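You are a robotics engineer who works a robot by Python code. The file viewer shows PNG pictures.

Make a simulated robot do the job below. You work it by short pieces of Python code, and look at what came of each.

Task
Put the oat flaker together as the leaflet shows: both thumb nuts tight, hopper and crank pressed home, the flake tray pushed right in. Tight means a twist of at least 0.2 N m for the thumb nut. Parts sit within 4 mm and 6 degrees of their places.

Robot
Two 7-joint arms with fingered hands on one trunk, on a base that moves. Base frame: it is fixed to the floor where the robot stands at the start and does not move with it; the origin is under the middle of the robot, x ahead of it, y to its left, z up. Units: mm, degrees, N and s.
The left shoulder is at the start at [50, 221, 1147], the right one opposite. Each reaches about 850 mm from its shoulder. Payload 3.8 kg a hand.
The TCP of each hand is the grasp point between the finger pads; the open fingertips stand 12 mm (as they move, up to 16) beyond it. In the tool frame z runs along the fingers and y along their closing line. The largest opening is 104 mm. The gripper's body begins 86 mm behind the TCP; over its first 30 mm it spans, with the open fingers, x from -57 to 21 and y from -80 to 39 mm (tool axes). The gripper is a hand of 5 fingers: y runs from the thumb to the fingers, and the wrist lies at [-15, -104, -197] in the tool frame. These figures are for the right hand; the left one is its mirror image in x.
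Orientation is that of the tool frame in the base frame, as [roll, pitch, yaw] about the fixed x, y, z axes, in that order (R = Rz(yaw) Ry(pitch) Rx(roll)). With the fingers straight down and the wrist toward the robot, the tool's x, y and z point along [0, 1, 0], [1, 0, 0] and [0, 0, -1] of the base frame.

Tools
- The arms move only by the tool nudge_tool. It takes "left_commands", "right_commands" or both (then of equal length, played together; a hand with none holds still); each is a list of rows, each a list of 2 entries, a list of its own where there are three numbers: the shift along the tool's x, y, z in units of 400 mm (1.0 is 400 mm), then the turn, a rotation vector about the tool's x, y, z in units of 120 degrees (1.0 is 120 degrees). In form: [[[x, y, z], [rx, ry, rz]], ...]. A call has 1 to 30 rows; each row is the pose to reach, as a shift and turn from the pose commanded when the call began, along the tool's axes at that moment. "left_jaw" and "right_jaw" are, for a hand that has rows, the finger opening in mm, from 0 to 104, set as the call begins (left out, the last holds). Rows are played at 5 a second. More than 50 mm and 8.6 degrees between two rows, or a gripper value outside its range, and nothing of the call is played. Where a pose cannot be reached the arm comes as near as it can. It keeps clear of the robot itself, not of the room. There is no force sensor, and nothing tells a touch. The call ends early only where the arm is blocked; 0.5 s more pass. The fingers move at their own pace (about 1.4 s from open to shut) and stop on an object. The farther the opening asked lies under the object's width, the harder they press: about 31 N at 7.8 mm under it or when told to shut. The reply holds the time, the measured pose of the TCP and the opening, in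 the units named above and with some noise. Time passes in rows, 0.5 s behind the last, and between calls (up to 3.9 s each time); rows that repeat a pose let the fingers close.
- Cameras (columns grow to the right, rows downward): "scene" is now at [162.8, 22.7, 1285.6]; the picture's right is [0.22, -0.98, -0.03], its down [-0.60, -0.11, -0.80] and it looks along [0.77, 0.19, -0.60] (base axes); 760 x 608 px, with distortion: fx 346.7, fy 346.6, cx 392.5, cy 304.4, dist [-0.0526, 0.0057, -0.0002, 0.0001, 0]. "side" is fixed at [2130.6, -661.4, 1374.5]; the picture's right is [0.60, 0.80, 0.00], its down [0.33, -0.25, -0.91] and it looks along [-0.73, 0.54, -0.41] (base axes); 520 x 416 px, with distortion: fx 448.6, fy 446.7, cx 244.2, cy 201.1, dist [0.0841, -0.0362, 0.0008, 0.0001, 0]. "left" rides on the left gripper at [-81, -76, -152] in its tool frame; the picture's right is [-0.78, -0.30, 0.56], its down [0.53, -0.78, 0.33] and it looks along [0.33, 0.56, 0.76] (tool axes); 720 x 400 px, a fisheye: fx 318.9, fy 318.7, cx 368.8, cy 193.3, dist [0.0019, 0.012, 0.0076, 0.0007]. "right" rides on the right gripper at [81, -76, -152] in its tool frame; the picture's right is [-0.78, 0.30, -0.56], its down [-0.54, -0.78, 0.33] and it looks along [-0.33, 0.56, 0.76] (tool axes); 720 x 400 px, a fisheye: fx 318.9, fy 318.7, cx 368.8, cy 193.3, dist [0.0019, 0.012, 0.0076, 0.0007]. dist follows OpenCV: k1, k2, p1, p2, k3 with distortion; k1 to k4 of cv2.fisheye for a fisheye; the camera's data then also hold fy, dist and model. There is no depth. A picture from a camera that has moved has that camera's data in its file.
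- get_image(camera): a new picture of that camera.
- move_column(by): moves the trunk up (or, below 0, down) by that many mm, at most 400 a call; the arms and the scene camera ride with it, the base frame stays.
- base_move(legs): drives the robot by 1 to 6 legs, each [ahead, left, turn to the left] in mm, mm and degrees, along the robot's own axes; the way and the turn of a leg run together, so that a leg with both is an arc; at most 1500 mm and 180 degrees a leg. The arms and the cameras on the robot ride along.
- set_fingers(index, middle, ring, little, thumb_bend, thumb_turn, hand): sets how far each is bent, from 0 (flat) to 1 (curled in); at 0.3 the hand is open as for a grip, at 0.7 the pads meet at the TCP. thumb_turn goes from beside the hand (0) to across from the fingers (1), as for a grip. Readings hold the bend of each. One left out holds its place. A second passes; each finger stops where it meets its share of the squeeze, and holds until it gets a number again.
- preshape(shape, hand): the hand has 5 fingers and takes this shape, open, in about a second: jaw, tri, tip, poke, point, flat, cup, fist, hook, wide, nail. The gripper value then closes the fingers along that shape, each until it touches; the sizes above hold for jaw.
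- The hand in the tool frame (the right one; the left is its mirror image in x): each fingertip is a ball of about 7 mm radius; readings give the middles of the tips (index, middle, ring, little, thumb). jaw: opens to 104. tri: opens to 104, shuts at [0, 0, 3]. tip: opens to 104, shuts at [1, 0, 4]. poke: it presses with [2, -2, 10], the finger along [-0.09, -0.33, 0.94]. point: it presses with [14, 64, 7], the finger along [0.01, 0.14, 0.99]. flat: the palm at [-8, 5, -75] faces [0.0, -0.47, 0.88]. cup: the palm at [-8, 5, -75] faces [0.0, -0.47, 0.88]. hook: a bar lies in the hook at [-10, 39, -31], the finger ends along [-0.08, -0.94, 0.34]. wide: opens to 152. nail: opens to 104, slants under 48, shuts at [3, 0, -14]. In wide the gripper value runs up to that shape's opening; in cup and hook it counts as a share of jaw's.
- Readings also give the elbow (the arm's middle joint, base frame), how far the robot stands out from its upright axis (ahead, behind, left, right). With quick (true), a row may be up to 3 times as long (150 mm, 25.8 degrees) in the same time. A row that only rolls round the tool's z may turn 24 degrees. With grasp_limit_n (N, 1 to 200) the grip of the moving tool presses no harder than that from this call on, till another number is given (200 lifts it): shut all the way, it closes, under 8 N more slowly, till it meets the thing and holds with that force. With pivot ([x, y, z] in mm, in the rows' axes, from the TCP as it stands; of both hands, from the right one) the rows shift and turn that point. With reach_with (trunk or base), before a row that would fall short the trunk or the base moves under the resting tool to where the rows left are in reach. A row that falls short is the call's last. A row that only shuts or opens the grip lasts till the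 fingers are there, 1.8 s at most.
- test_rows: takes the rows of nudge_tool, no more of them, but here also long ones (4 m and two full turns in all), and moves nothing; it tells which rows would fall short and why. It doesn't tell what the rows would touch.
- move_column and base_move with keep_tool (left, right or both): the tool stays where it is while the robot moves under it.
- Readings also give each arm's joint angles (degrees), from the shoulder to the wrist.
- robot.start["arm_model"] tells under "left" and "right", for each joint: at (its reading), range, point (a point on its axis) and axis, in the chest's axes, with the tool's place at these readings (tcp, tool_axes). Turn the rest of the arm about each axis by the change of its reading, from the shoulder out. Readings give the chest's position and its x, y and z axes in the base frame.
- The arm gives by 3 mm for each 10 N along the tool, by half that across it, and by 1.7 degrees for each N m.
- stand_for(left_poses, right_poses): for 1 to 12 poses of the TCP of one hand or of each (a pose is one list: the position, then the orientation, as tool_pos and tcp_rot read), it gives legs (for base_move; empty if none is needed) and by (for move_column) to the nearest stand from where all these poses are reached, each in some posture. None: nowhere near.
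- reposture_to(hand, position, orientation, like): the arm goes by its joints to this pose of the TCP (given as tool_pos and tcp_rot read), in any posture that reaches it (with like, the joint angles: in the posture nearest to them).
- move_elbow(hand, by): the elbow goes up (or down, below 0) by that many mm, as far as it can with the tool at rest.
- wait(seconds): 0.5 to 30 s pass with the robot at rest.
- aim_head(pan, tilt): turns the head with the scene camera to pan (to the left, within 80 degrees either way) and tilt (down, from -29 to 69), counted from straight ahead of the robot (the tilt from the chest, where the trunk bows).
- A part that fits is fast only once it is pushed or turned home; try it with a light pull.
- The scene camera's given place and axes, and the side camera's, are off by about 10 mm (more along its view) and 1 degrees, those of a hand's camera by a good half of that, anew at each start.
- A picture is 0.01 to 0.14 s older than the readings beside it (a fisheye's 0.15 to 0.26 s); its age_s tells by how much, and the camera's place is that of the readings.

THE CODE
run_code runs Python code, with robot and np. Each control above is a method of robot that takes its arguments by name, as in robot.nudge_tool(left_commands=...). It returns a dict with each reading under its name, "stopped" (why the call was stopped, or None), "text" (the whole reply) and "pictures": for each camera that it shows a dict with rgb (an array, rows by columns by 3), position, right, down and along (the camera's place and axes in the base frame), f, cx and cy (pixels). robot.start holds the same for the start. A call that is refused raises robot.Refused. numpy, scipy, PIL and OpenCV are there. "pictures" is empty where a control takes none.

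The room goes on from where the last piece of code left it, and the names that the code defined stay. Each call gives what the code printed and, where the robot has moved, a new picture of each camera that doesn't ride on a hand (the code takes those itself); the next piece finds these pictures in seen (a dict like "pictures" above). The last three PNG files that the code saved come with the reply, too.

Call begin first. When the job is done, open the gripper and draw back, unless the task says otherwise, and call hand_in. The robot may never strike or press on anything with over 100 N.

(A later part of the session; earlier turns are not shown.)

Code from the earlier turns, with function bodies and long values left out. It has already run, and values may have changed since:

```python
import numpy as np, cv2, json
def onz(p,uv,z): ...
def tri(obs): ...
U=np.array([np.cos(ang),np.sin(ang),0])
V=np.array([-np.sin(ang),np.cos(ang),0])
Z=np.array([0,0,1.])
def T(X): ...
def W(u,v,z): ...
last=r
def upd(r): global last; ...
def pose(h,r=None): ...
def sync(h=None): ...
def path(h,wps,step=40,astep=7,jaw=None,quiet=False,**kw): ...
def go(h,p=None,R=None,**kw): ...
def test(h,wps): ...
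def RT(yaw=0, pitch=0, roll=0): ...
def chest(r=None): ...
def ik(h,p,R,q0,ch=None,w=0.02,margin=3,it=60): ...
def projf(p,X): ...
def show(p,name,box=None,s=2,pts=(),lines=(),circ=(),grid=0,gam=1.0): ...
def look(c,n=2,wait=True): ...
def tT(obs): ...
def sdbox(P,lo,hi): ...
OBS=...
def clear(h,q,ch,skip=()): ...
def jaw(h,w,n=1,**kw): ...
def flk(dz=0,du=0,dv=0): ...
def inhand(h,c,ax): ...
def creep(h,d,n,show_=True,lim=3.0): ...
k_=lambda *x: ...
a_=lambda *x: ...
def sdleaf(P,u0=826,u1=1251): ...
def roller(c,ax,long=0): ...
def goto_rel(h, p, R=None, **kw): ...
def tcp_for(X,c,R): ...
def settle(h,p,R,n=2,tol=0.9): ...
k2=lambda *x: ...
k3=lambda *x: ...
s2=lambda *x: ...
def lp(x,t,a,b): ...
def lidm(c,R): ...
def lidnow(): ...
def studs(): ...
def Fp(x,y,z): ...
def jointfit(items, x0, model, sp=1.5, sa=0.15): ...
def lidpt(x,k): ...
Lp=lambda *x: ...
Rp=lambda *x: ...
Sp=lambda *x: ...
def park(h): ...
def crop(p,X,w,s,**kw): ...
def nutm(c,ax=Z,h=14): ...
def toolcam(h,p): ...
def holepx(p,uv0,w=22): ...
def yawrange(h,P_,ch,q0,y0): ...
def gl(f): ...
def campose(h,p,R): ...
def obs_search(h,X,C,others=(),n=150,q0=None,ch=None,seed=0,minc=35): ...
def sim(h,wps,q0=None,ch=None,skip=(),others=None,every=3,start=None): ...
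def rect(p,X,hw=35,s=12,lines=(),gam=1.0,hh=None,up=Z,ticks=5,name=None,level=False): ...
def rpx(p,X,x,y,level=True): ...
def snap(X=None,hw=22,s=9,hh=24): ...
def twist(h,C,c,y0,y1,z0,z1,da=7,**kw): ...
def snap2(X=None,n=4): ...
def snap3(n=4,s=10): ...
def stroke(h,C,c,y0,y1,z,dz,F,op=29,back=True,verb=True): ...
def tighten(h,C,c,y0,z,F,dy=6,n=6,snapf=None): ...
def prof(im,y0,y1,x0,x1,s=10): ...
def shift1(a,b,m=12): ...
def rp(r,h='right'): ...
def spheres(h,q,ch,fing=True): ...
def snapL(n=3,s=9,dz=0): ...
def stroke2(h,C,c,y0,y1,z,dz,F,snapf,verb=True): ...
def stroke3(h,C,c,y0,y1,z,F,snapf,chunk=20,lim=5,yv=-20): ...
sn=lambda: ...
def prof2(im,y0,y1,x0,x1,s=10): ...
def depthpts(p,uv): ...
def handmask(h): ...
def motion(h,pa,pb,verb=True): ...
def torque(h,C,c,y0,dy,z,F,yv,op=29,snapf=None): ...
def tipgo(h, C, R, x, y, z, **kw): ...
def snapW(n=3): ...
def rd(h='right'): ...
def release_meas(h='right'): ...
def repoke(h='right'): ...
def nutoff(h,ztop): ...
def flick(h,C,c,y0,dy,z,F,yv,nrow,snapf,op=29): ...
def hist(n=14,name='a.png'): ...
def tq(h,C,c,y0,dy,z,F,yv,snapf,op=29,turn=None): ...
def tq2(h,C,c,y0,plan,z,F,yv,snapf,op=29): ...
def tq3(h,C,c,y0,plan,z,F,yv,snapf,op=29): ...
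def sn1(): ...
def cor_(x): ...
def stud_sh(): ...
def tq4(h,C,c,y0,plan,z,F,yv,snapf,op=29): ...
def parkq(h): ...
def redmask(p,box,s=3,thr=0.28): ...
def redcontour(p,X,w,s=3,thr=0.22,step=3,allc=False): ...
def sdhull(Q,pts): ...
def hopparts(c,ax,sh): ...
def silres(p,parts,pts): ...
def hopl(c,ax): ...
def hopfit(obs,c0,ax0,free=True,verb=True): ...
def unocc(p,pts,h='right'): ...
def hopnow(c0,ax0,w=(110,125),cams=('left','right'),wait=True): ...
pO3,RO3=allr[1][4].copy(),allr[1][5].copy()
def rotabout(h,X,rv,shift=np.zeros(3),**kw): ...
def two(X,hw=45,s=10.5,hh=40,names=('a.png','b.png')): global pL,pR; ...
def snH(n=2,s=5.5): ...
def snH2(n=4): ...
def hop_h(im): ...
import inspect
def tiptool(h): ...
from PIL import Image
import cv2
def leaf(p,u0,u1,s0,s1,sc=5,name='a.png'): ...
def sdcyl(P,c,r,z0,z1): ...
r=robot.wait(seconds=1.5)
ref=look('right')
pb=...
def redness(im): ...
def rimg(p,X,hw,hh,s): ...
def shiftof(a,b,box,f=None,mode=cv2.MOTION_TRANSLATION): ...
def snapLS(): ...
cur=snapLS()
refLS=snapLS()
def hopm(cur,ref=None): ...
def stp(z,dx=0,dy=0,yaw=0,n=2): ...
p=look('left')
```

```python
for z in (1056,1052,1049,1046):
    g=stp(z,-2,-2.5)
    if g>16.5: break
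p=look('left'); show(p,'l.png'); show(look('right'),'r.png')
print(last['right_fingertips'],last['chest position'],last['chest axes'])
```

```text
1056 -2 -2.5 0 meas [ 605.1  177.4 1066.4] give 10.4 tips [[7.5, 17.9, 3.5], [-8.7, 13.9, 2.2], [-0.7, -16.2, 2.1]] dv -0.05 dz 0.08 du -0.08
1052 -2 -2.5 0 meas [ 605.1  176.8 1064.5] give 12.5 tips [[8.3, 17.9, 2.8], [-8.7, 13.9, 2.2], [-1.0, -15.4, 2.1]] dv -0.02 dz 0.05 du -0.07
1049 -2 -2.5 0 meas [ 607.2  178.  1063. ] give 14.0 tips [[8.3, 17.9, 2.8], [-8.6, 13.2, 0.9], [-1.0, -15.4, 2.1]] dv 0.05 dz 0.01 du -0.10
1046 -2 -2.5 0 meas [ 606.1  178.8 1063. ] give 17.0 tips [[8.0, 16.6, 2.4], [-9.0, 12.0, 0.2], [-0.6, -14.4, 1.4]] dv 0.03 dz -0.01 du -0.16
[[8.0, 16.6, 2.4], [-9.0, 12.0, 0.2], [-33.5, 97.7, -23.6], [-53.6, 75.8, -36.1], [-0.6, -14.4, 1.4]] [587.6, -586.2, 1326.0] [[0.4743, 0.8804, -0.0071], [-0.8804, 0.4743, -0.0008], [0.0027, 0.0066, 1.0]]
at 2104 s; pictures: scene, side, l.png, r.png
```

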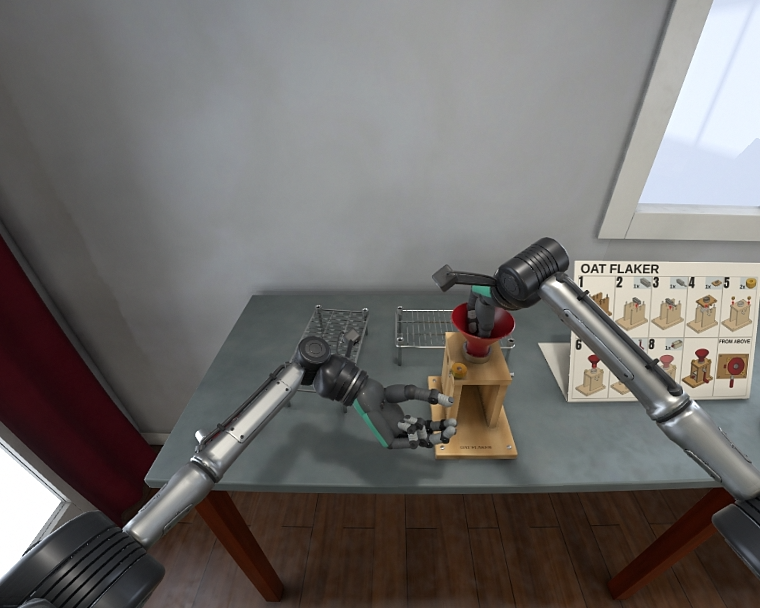

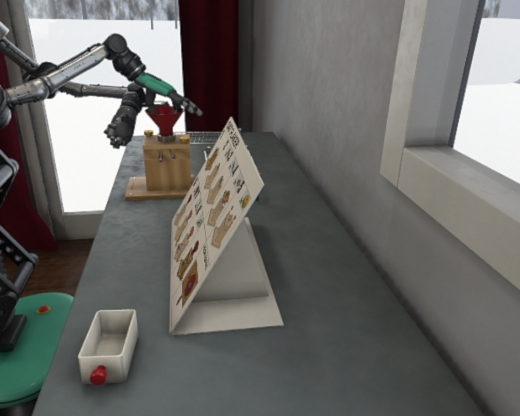

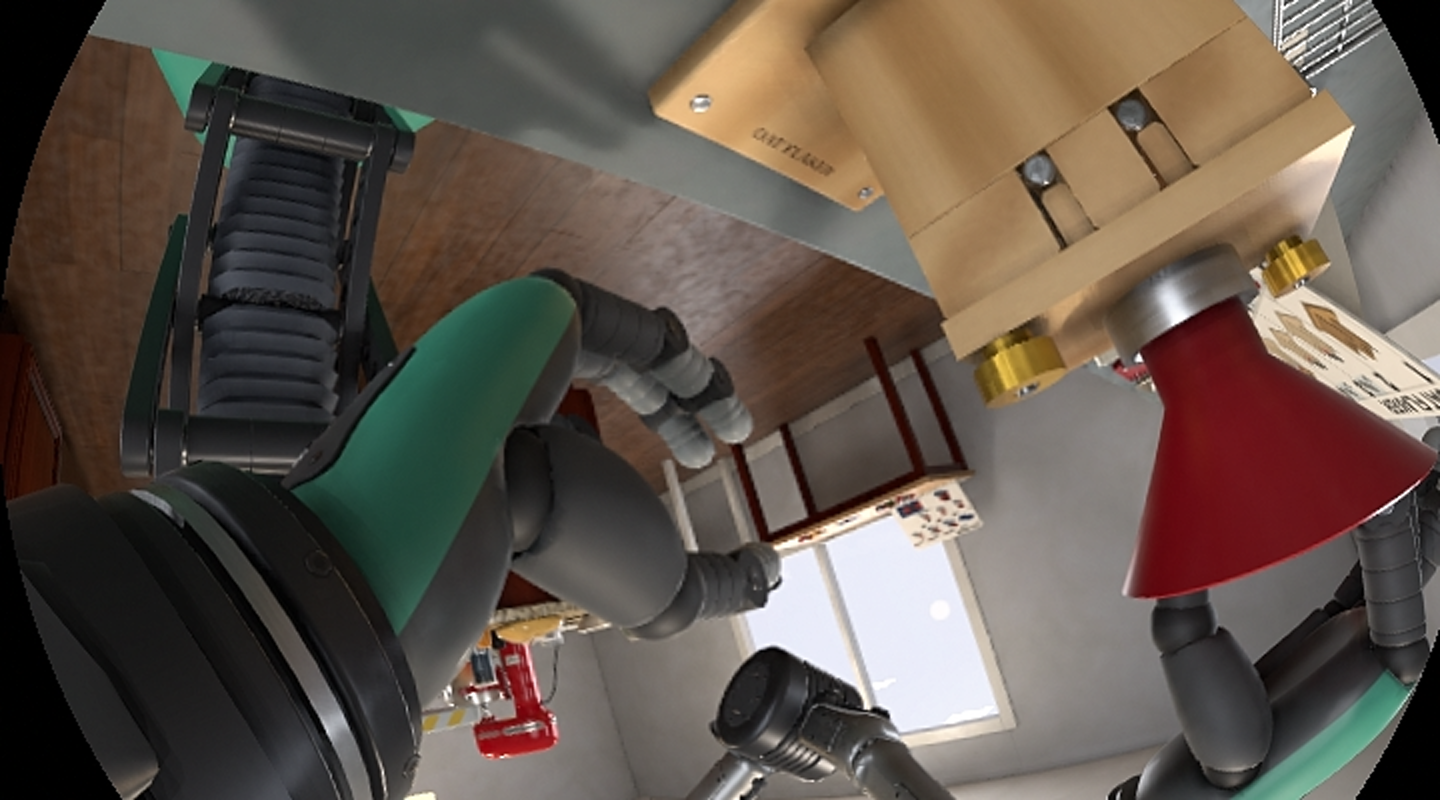

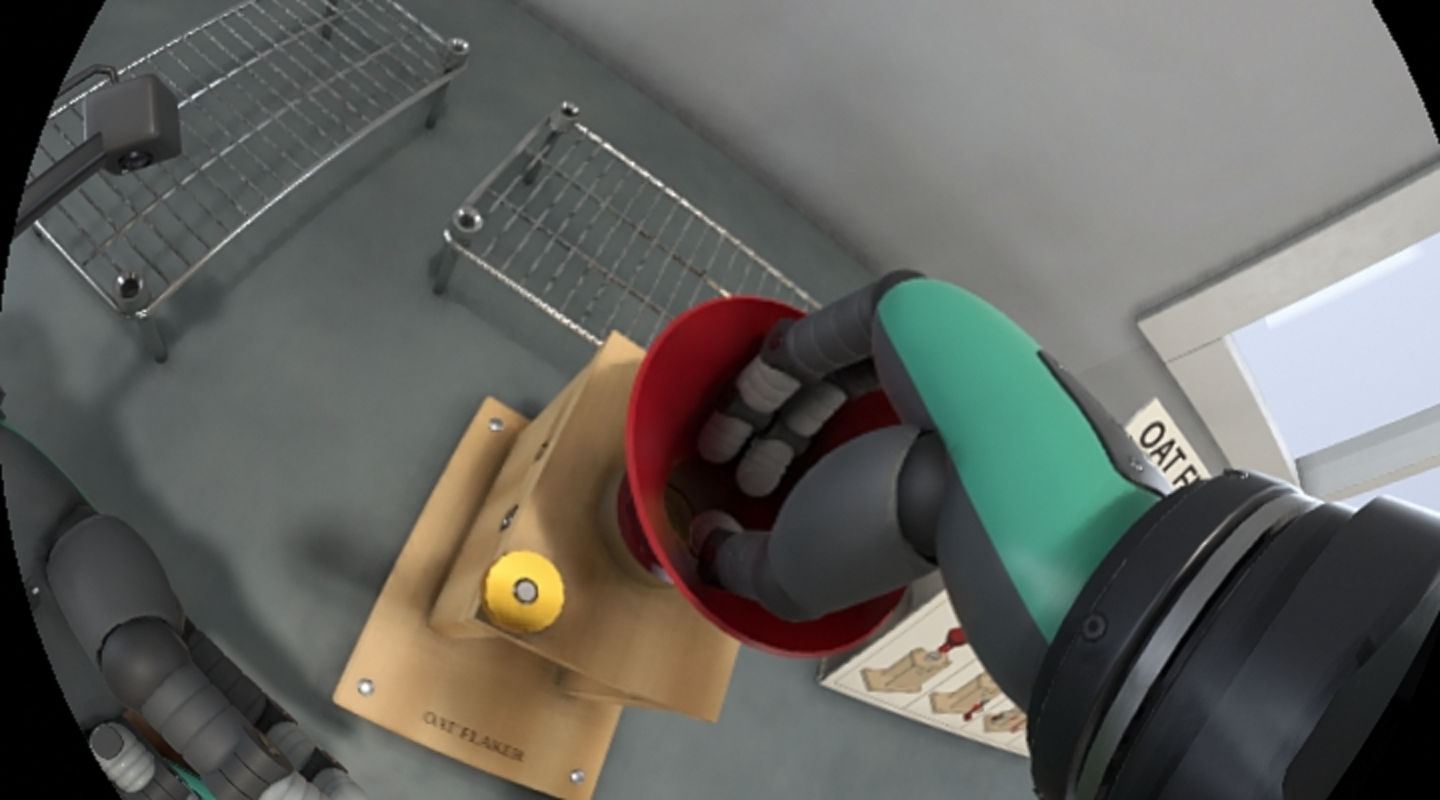

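```python
go('right',Fp(-0.5,-1.5,1075),RT(0,0),step=6,quiet=True)
go('right',Fp(-0.5,-1.5,1150),RT(0,0),quiet=True)
print(hopm(snapLS()))
r=robot.preshape(shape='wide',hand='right'); upd(r)
jaw('right',128,n=6)
r=robot.wait(seconds=1.5); upd(r)
print(last['right_opening'],last['right_bend'],last['right_fingertips'])
refLS=snapLS()
```

```text
dv 0.07 dz 0.04 du -0.25
128.8 [0.24, 0.23, 0.22, 0.14, 0.0, 1.0] [[6.0, 69.9, -4.4], [-10.9, 71.2, -4.7], [-27.8, 72.5, -7.5], [-43.3, 67.3, -28.0], [-0.2, -70.7, -5.3]]
at 2112 s; pictures: scene, side
```

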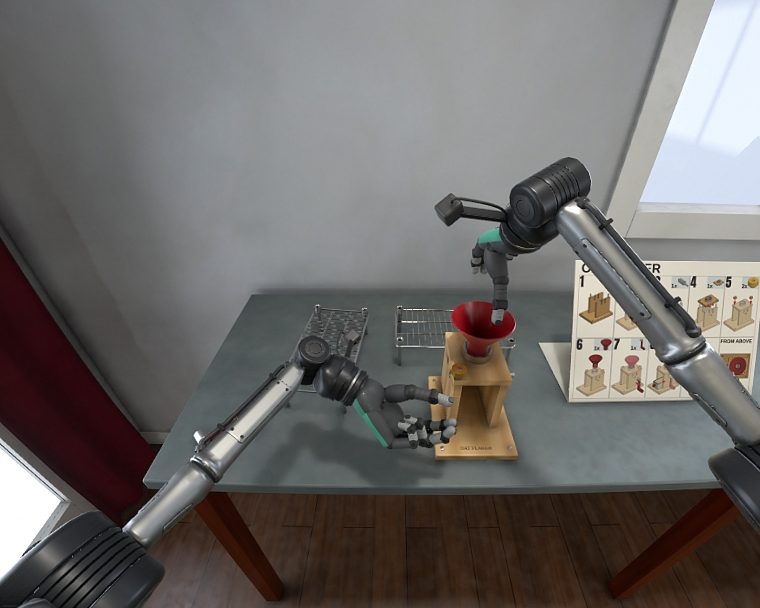

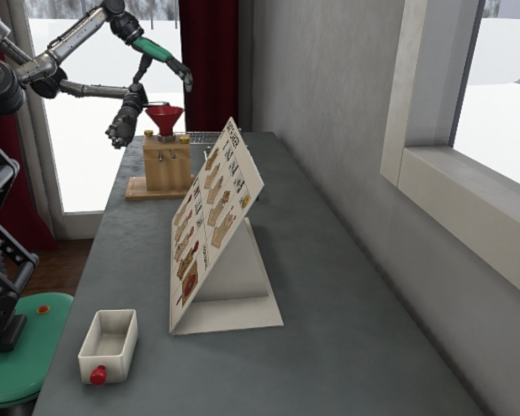

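```python
tp=np.array(last['right_fingertips']); assert tp[:3,1].min()>66 and tp[4,1]<-66, tp
go('right',Fp(-4,0,1110),RT(0,0),quiet=True)
go('right',Fp(-4,0,1086),RT(0,0),step=8,quiet=True)
print('open',hopm(snapLS()))
jaw('right',90,n=10,grasp_limit_n=2)
for i in range(3):
    r=robot.wait(seconds=1.5); upd(r); print(last['right_opening'],last['right_fingertips'])
print('grip',hopm(snapLS()))
pa=look('right')
for z in (1087.5,1089,1090.5):
    go('right',Fp(-4,0,z),RT(0,0),quiet=True)
    pb=look('right'); s=snapLS()
    print(z,hopm(s)); motion('right',pa,pb)
p=look('left'); show(p,'l.png'); show(pb,'r.png')
```

```text
open dv 0.01 dz 0.01 du -0.01
98.8 [[5.9, 61.9, 1.2], [-10.5, 61.3, 2.0], [-27.7, 56.8, 0.5], [-42.8, 54.9, -18.2], [0.2, -61.0, 0.6]]
98.8 [[5.9, 61.9, 1.2], [-10.5, 61.3, 2.0], [-27.7, 56.8, 0.5], [-42.8, 54.9, -18.2], [0.2, -61.0, 0.6]]
109.1 [[5.9, 61.9, 1.2], [-10.5, 61.3, 2.0], [-27.7, 56.8, 0.5], [-42.8, 54.9, -18.2], [-0.2, -60.8, 0.0]]
grip dv -0.05 dz -0.13 du -0.05
1087.5 dv -0.03 dz -0.07 du -0.05
  move of hand (tool axes) mm [-0.13, 0.0, -0.61] deg [0.117, -0.058, 0.004] n 277 med res 0.30
1089 dv -0.05 dz -0.11 du -0.04
  move of hand (tool axes) mm [-0.47, -0.06, -0.7] deg [0.216, 0.026, -0.027] n 174 med res 0.53
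1090.5 dv -0.12 dz -0.04 du -0.04
  move of hand (tool axes) mm [-0.62, -0.14, -2.14] deg [0.403, -0.158, -0.031] n 254 med res 0.43
at 2127 s; pictures: scene, side, l.png, r.png
```

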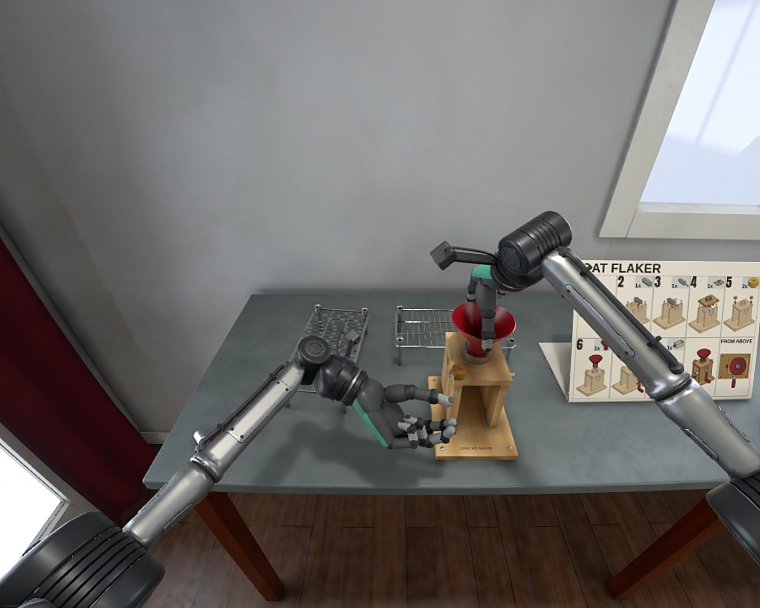

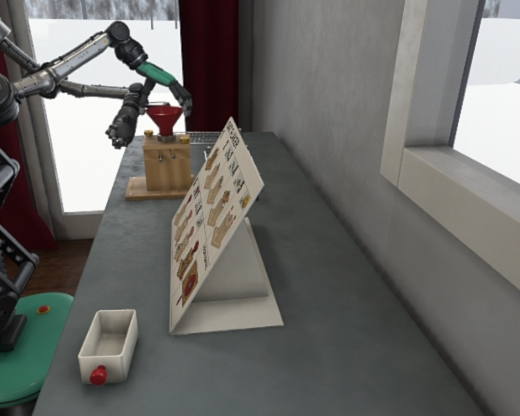

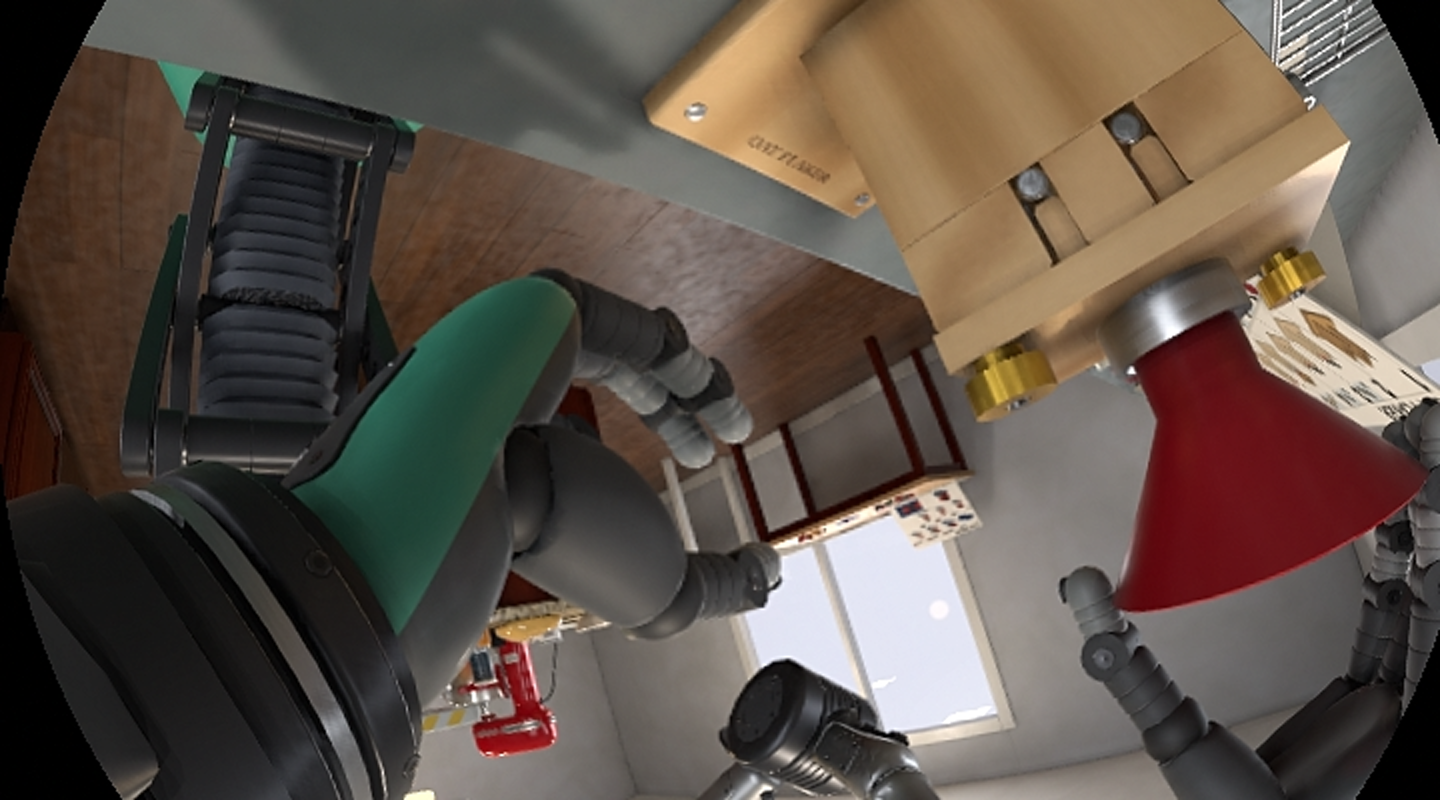

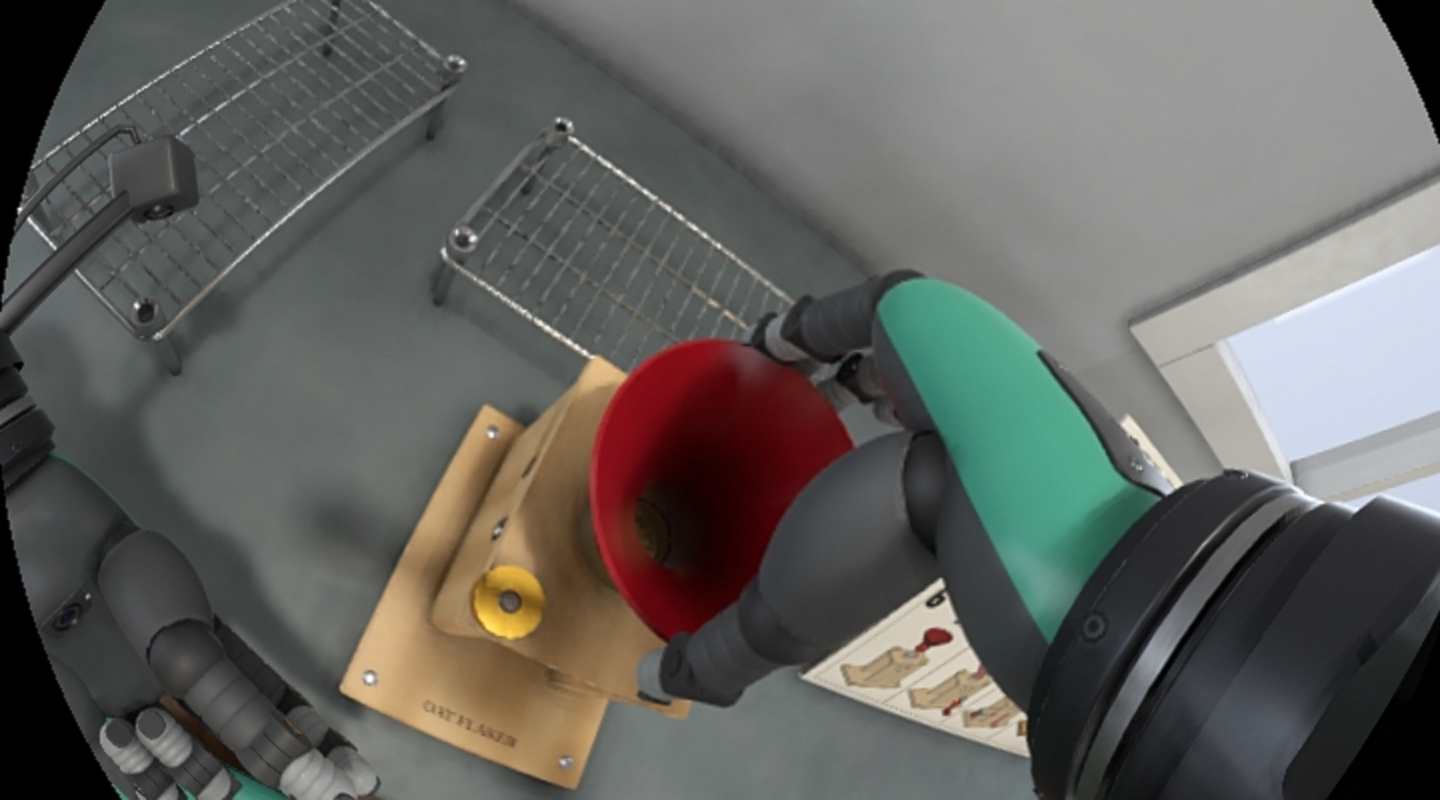

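```python
jaw('right',124,n=4,grasp_limit_n=6)
go('right',Fp(-4,0,1086),RT(0,0),quiet=True)
jaw('right',90,n=8,grasp_limit_n=6)
print('grip',hopm(snapLS()),last['right_fingertips'])
pa=look('right')
for z in (1088,1090,1092):
    go('right',Fp(-4,0,z),RT(0,0),quiet=True)
    pb=look('right'); s=snapLS()
    try: print(z,hopm(s))
    except Exception as e: print('moved much',e)
    motion('right',pa,pb)
p=look('left'); show(p,'l.png')
```

```text
grip dv -0.04 dz -0.09 du -0.09 [[4.9, 60.8, 0.9], [-11.4, 59.7, 3.0], [-27.9, 56.4, 0.0], [-42.9, 53.4, -18.6], [0.2, -61.7, 1.4]]
1088 dv -0.03 dz -0.09 du -0.06
  move of hand (tool axes) mm [0.13, 0.01, -0.59] deg [0.204, 0.176, 0.026] n 167 med res 0.55
1090 dv -0.11 dz -0.08 du -0.08
  move of hand (tool axes) mm [1.51, -0.41, -3.17] deg [0.078, -0.086, 0.087] n 163 med res 0.69
1092 dv -0.10 dz -0.08 du -0.07
  move of hand (tool axes) mm [1.08, -0.12, -4.8] deg [-0.074, -0.03, 0.045] n 238 med res 0.55
at 2137 s; pictures: scene, side, l.png
```

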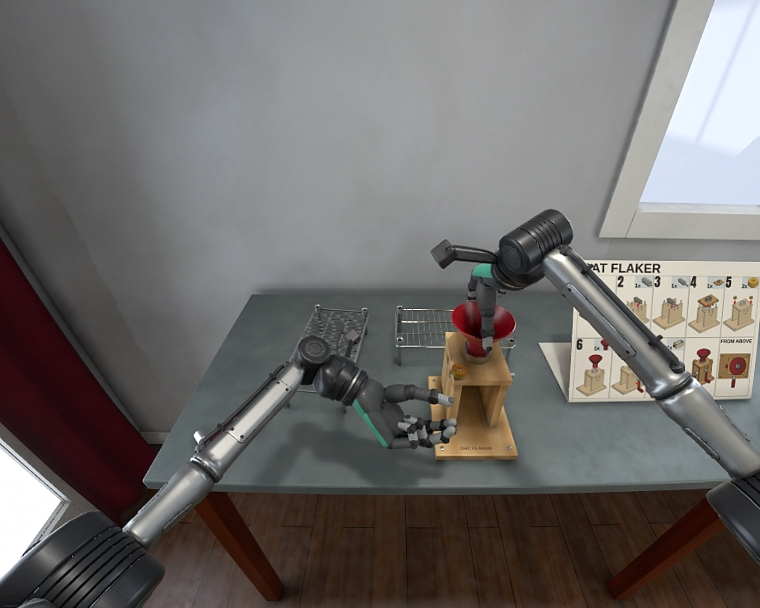

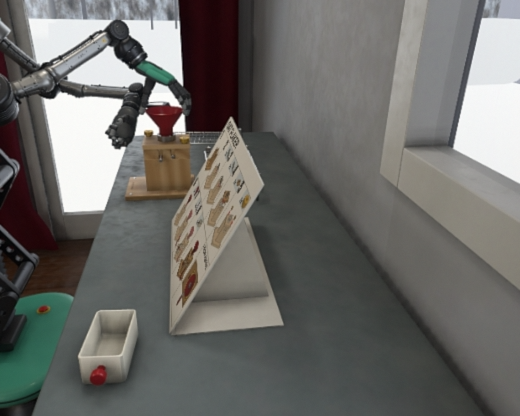

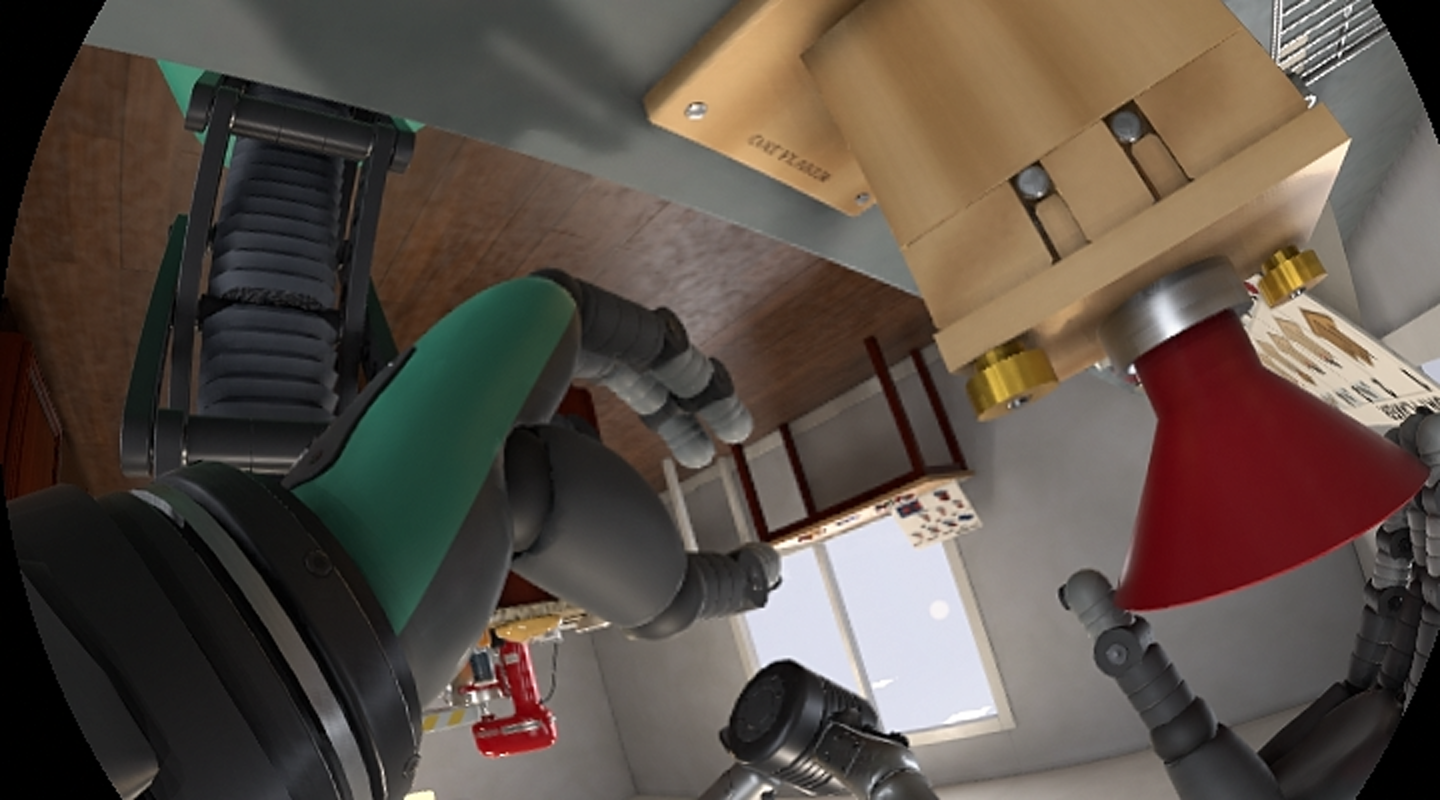

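```python
jaw('right',130,n=4,grasp_limit_n=200)
go('right',Fp(-4,0,1170),RT(0,0),quiet=True)
print(hopm(snapLS()))
r=robot.preshape(shape='tri',hand='right'); upd(r)
jaw('right',30,n=2)
go('right',W(700,60,1170),RT(0,10))
go('left',pO3-80*U+10*Z,RO3); go('left',pO3-150*U+110*Z,RO3)
parkq('left'); parkq('right')
r=robot.aim_head(pan=25,tilt=45); upd(r)
pS=look('scene',n=3); show(pS,'s.png')
```

```text
dv -0.19 dz -0.08 du 0.04
right T [ 699.7   62.1 1169. ] err [ 0.8  2.  -1. ] aerr 0.2 open 30.3 q [28.3, 49.9, -14.8, 127.9, 37.5, -88.9, 37.4]
left T [ 456.9   40.7 1030.8] err [-3.4  0.1  0.9] aerr 0.1 open 34.5 q [36.1, 20.8, -34.1, 68.4, 99.5, -88.7, 100.9]
left T [ 388.4   42.4 1129.5] err [-1.3  0.9 -0.4] aerr 0.1 open 34.5 q [38.7, 30.0, -26.9, 79.1, 106.4, -97.2, 111.1]
left clear (128, 'rack2', 'finger')
left T [ 241.7   71.3 1245.4] q [32.2, 75.0, -24.0, 136.3, 33.6, -53.3, 54.6] elbow [ -40.8 -339.1 1264.2]
right clear (90, 'hopper', 'finger')
right T [ 671.3   76.  1243.8] q [35.4, 77.2, -28.5, 136.4, 32.6, -52.0, 57.3] elbow [ 960.6 -333.  1274.3]
at 2152 s; pictures: scene, side, s.png
```

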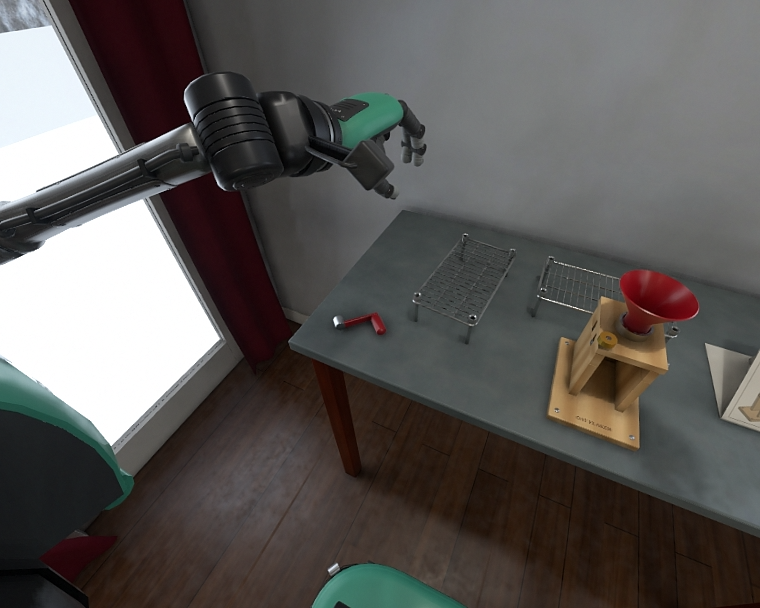

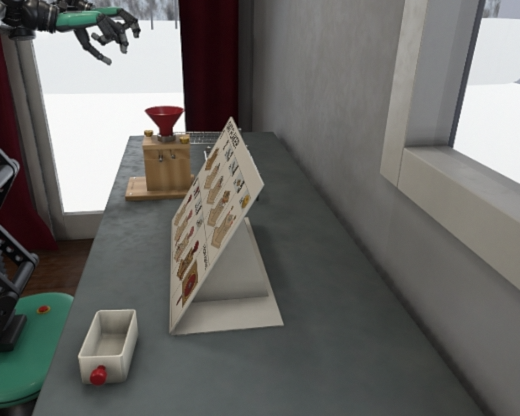

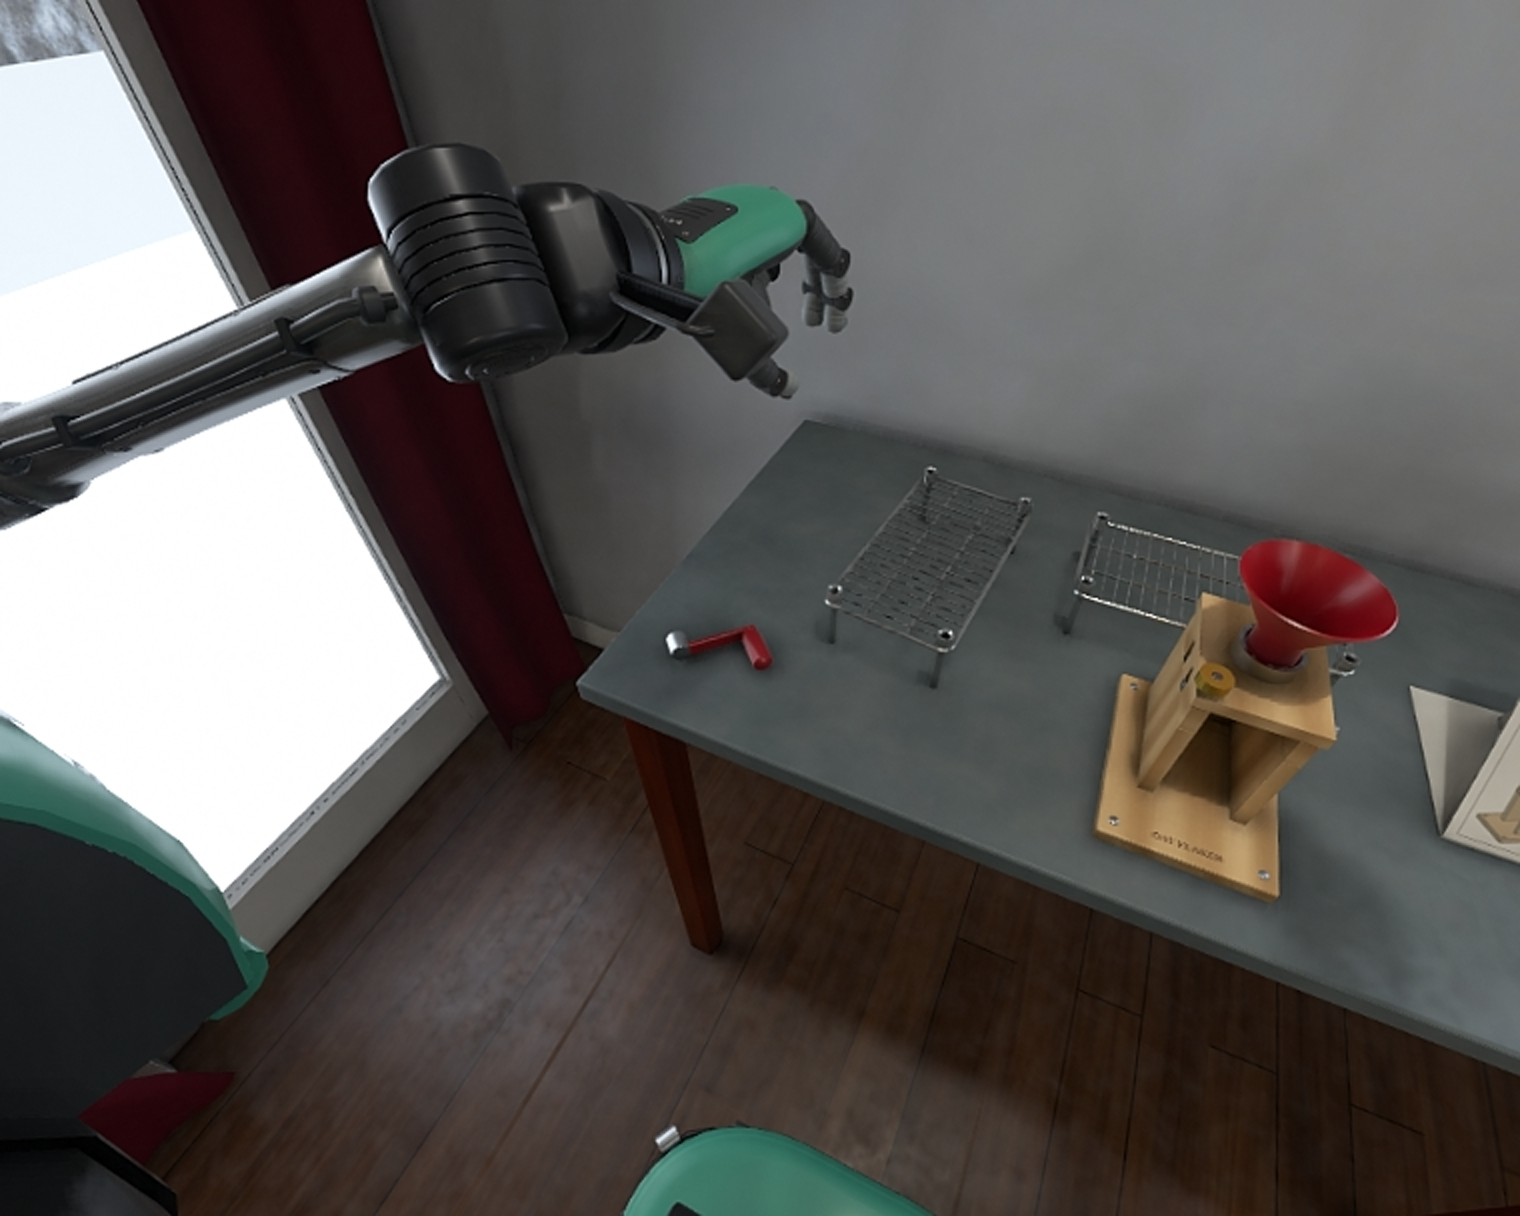

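```python
for nm,px in (('hub',(677,643)),('elbow',(750,632)),('end',(764,662))):
    print(nm,T(onz(pS,(px[0]/2,px[1]/2),872)))
OBS['crank']=lambda P: sdbox(P,(60,55,860),(200,150,886))
X=W(130,100,872)
cands=[]
for nm,C in (('top',X+150*Z-20*V),('back',W(40,190,960)),('front',W(150,-20,960))):
    res=obs_search('left',X,C,n=150,minc=30)
    for r_ in res[:3]:
        print(nm,np.round(r_[0],1),np.round(r_[1]),r_[2],np.round(T(r_[4])),np.round(r_[6]),np.round(r_[7])); cands.append((nm,r_))
```

```text
hub [ 85.8  94.2 872. ]
elbow [150.6 142.5 872. ]
end [184.1 110.1 872. ]
top 23 86.0 (23, 'table', 'finger') [  2. 190. 909.] [ 51.  38. -51.  50.  37. -51. -23.] [ 43. -17.]
top 20 78.0 (20, 'table', 'finger') [-14. 159. 903.] [ 45.  43. -49.  58.  33. -54.  -2.] [ 45. -12.]
top -38 109.0 (-38, 'rack2', 'finger') [266. 172. 903.] [ 64.  35. -82.  57. -75.  55.  42.] [ 45. -10.]
front 71 51.0 (71, 'table', 'cam') [111. 178. 980.] [  8.  44. -20.  88. -17.  -2.  10.] [41.  8.]
front 61 52.0 (61, 'crank', 'finger') [ 31. 145. 960.] [ 27.  59. -53.  93. -19. -44.  28.] [ 30. -22.]
front 69 56.0 (69, 'table', 'cam') [ 72. 166. 982.] [ 32.  56. -58.  93. -22. -43.  10.] [ 30. -22.]
at 2152 s; pictures: none, as the robot has not moved
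```

```python
Rk=RT(-53,0)
q0=np.array(last['left_joint angles'])
for yaw,pit in ((-53,0),(-53,10)):
    for z in (960,873):
        q,er=ik('left',W(167,126,z),RT(yaw,pit),q0,chest()); print(yaw,pit,z,np.round(q),er,clear('left',q,chest(),skip=('crank','table')))
wps=[(W(170,110,1120),RT(-30,15)),(W(167,126,990),Rk)]
sim('left',wps)
print(test('left',wps+[(W(167,126,873),Rk)]))
```

```text
-53 0 960 [ 36.  42. -29.  72.  77. -68. -50.] 0.037218754324419165 (15, 'rack2', 'finger')
-53 0 873 [ 34.  34. -28.  59.  75. -62. -61.] 0.048995729130492854 (-5, 'rack2', 'finger')
-53 10 960 [ 31.  43. -24.  73.  87. -62. -58.] 0.041961733913814254 (19, 'rack2', 'finger')
-53 10 873 [ 29.  33. -18.  58.  82. -61. -72.] 0.05279782992952088 (0, 'rack2', 'finger')
0 [ 227.   79. 1220.] [ 31.  78. -26. 131.  41. -46.  47.] 0.0 (267, 'rack2', 'finger')  elb [ -44. -347. 1275.]
3 [ 184.  102. 1145.] [ 34.  74. -32. 113.  73. -42.   6.] 0.0 (196, 'rack2', 'finger')  elb [ -38. -335. 1260.]
6 [ 169.  116. 1068.] [ 38.  62. -36.  95.  85. -53. -24.] 0.0 (116, 'rack2', 'finger')  elb [ -12. -296. 1221.]
9 [167. 126. 990.] [ 44.  50. -42.  76.  87. -64. -46.] 0.0 (37, 'rack2', 'finger')  elb [  27. -251. 1195.]
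every row is in reach
left fingertips at the last pose, as now bent (base frame): [[633.0, 54.0, 870.0], [630.0, 71.0, 870.0], [597.0, 82.0, 929.0], [594.0, 93.0, 936.0], [583.0, 55.0, 871.0]]
at 2152 s; pictures: scene, side
```

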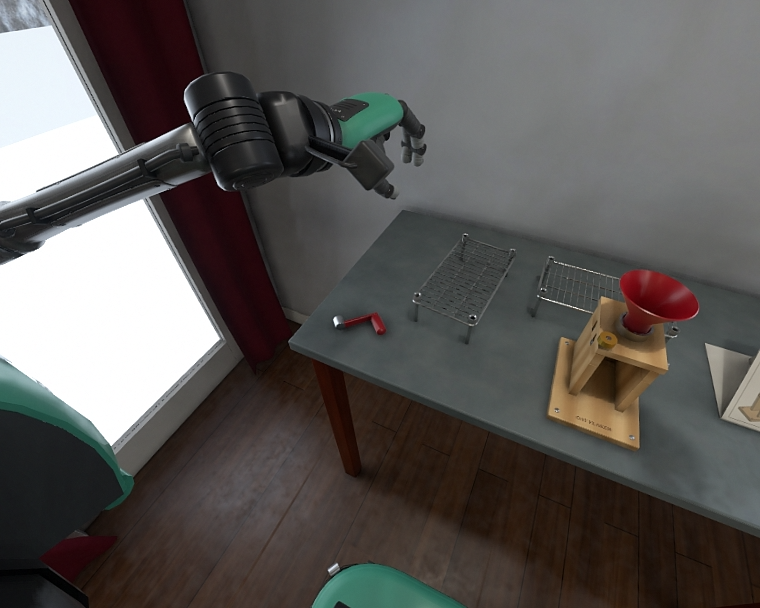

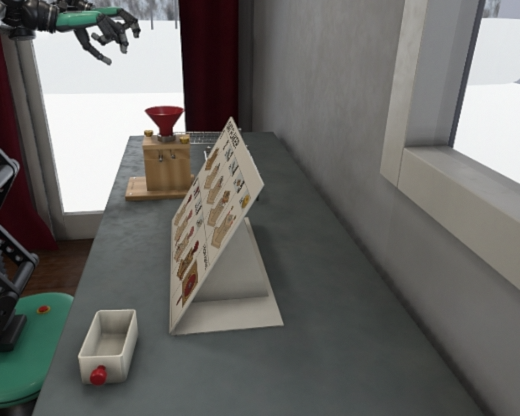

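```python
path('left',[(W(170,110,1120),RT(-30,15)),(W(120,130,990),Rk)])
C1=look('left',n=4); show(C1,'l.png')
go('left',W(60,190,940),Rk)
C2=look('left',n=4); show(C2,'a.png')
print(T(C1['position']),T(C2['position']))
```

```text
left T [120.  132.5 989.4] err [ 1.2  2.2 -0.6] aerr 0.3 open 34.5 q [46.1, 50.3, -40.9, 67.5, 90.5, -66.7, -54.4]
left T [ 68.  179.1 947.4] err [  1.7 -13.4   7.4] aerr 0.2 open 34.5 q [65.8, 29.7, -41.6, 14.2, 88.7, -70.1, -84.8]
[ 103.2   10.7 1152.1] [  50.4   59.7 1107.5]
at 2157 s; pictures: scene, side, l.png, a.png
```

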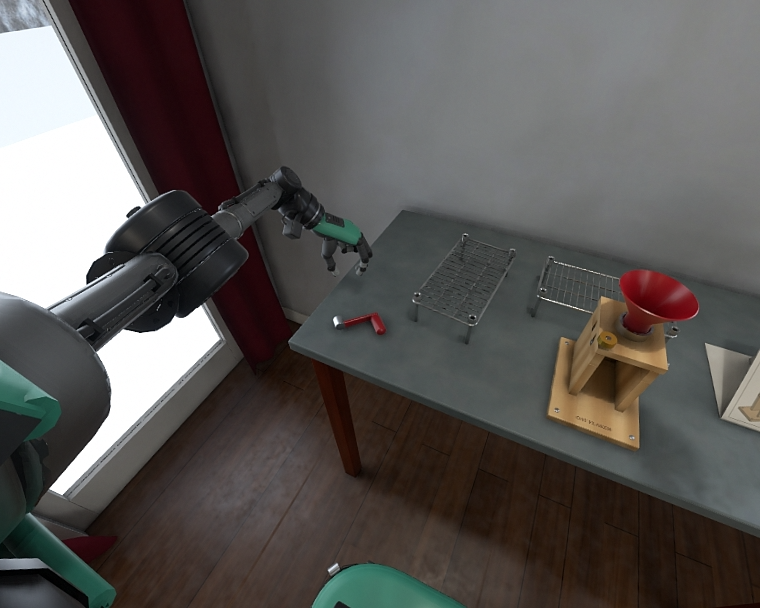

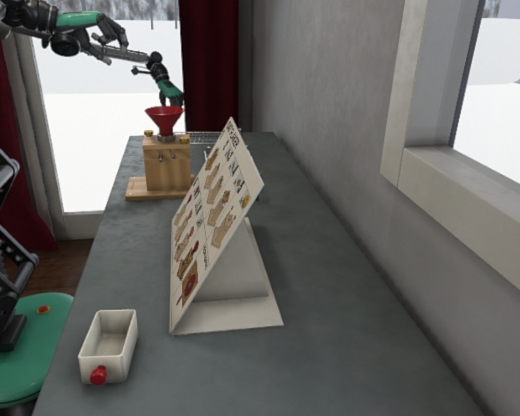

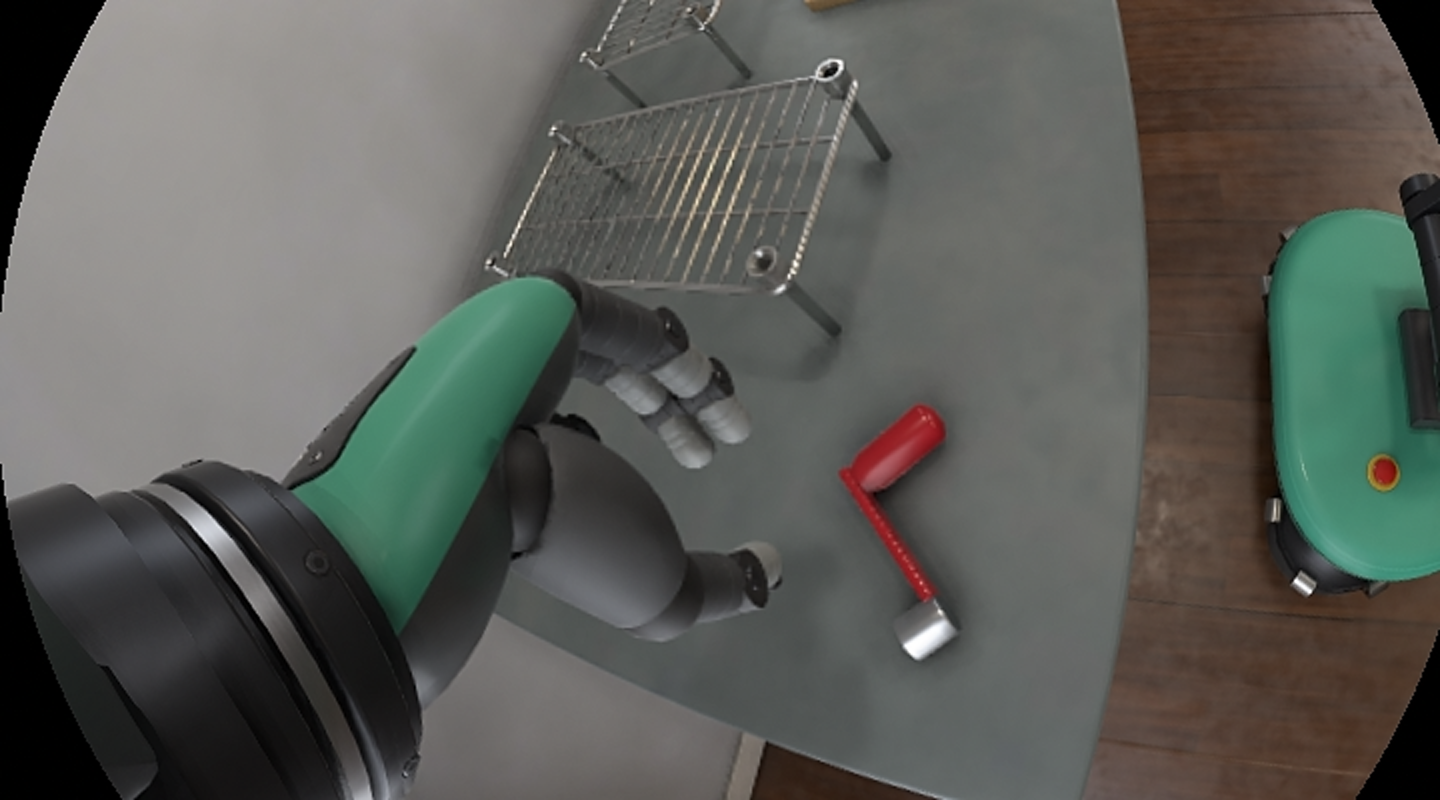

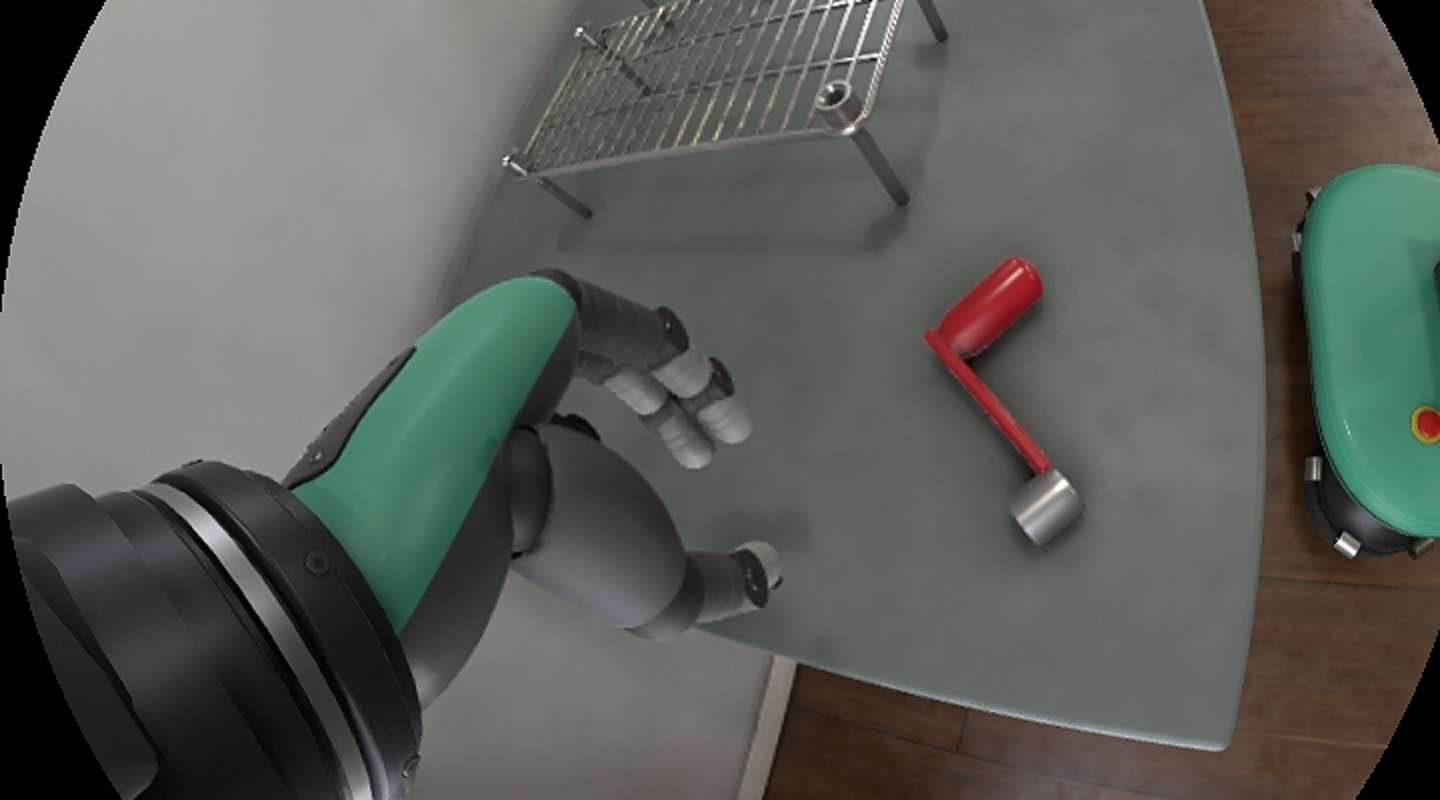

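```python
sync()
def topv(p,u0,u1,v0,v1,z,s=6,lines=(),grid=10):
    us=np.arange(u0,u1,1/s); vs=np.arange(v1,v0,-1/s); UU,VV=np.meshgrid(us,vs)
    X=W(0,0,z)[None,None]+UU[...,None]*U+VV[...,None]*V
    px=projf(p,X.reshape(-1,3)).reshape(UU.shape+(2,)).astype(np.float32)
    im=cv2.remap(np.ascontiguousarray(p['rgb']).astype(np.uint8),px[...,0],px[...,1],cv2.INTER_CUBIC)
    for u in range(int(np.ceil(u0/grid)*grid),u1,grid):
        x=int((u-u0)*s); cv2.line(im,(x,0),(x,8),(255,255,0),1)
        if u%(2*grid)==0: cv2.putText(im,str(u),(x-12,22),0,0.4,(255,255,0),1)
    for v in range(int(np.ceil(v0/grid)*grid),v1,grid):
        y=int((v1-v)*s); cv2.line(im,(0,y),(8,y),(255,255,0),1)
        if v%(2*grid)==0: cv2.putText(im,str(v),(10,y+4),0,0.4,(255,255,0),1)
    return im
a=topv(C1,60,210,65,165,871,s=8); b=topv(C2,60,210,65,165,871,s=8)
Image.fromarray(np.vstack([a,b])).save('a.png')
print('post top',tT([C1,C2],[(762/2,261/2),(835/2,99/2)]) if False else '')
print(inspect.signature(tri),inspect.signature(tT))
print(T(onz(C1,(838/2,332/2),860)),T(onz(C2,(904/2,202/2),860)),T(onz(C1,(762/2,261/2),945)),T(onz(C2,(835/2,99/2),945)))
```

```text
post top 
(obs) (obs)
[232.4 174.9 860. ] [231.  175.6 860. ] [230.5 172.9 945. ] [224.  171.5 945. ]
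at 2157 s; pictures: a.png
```

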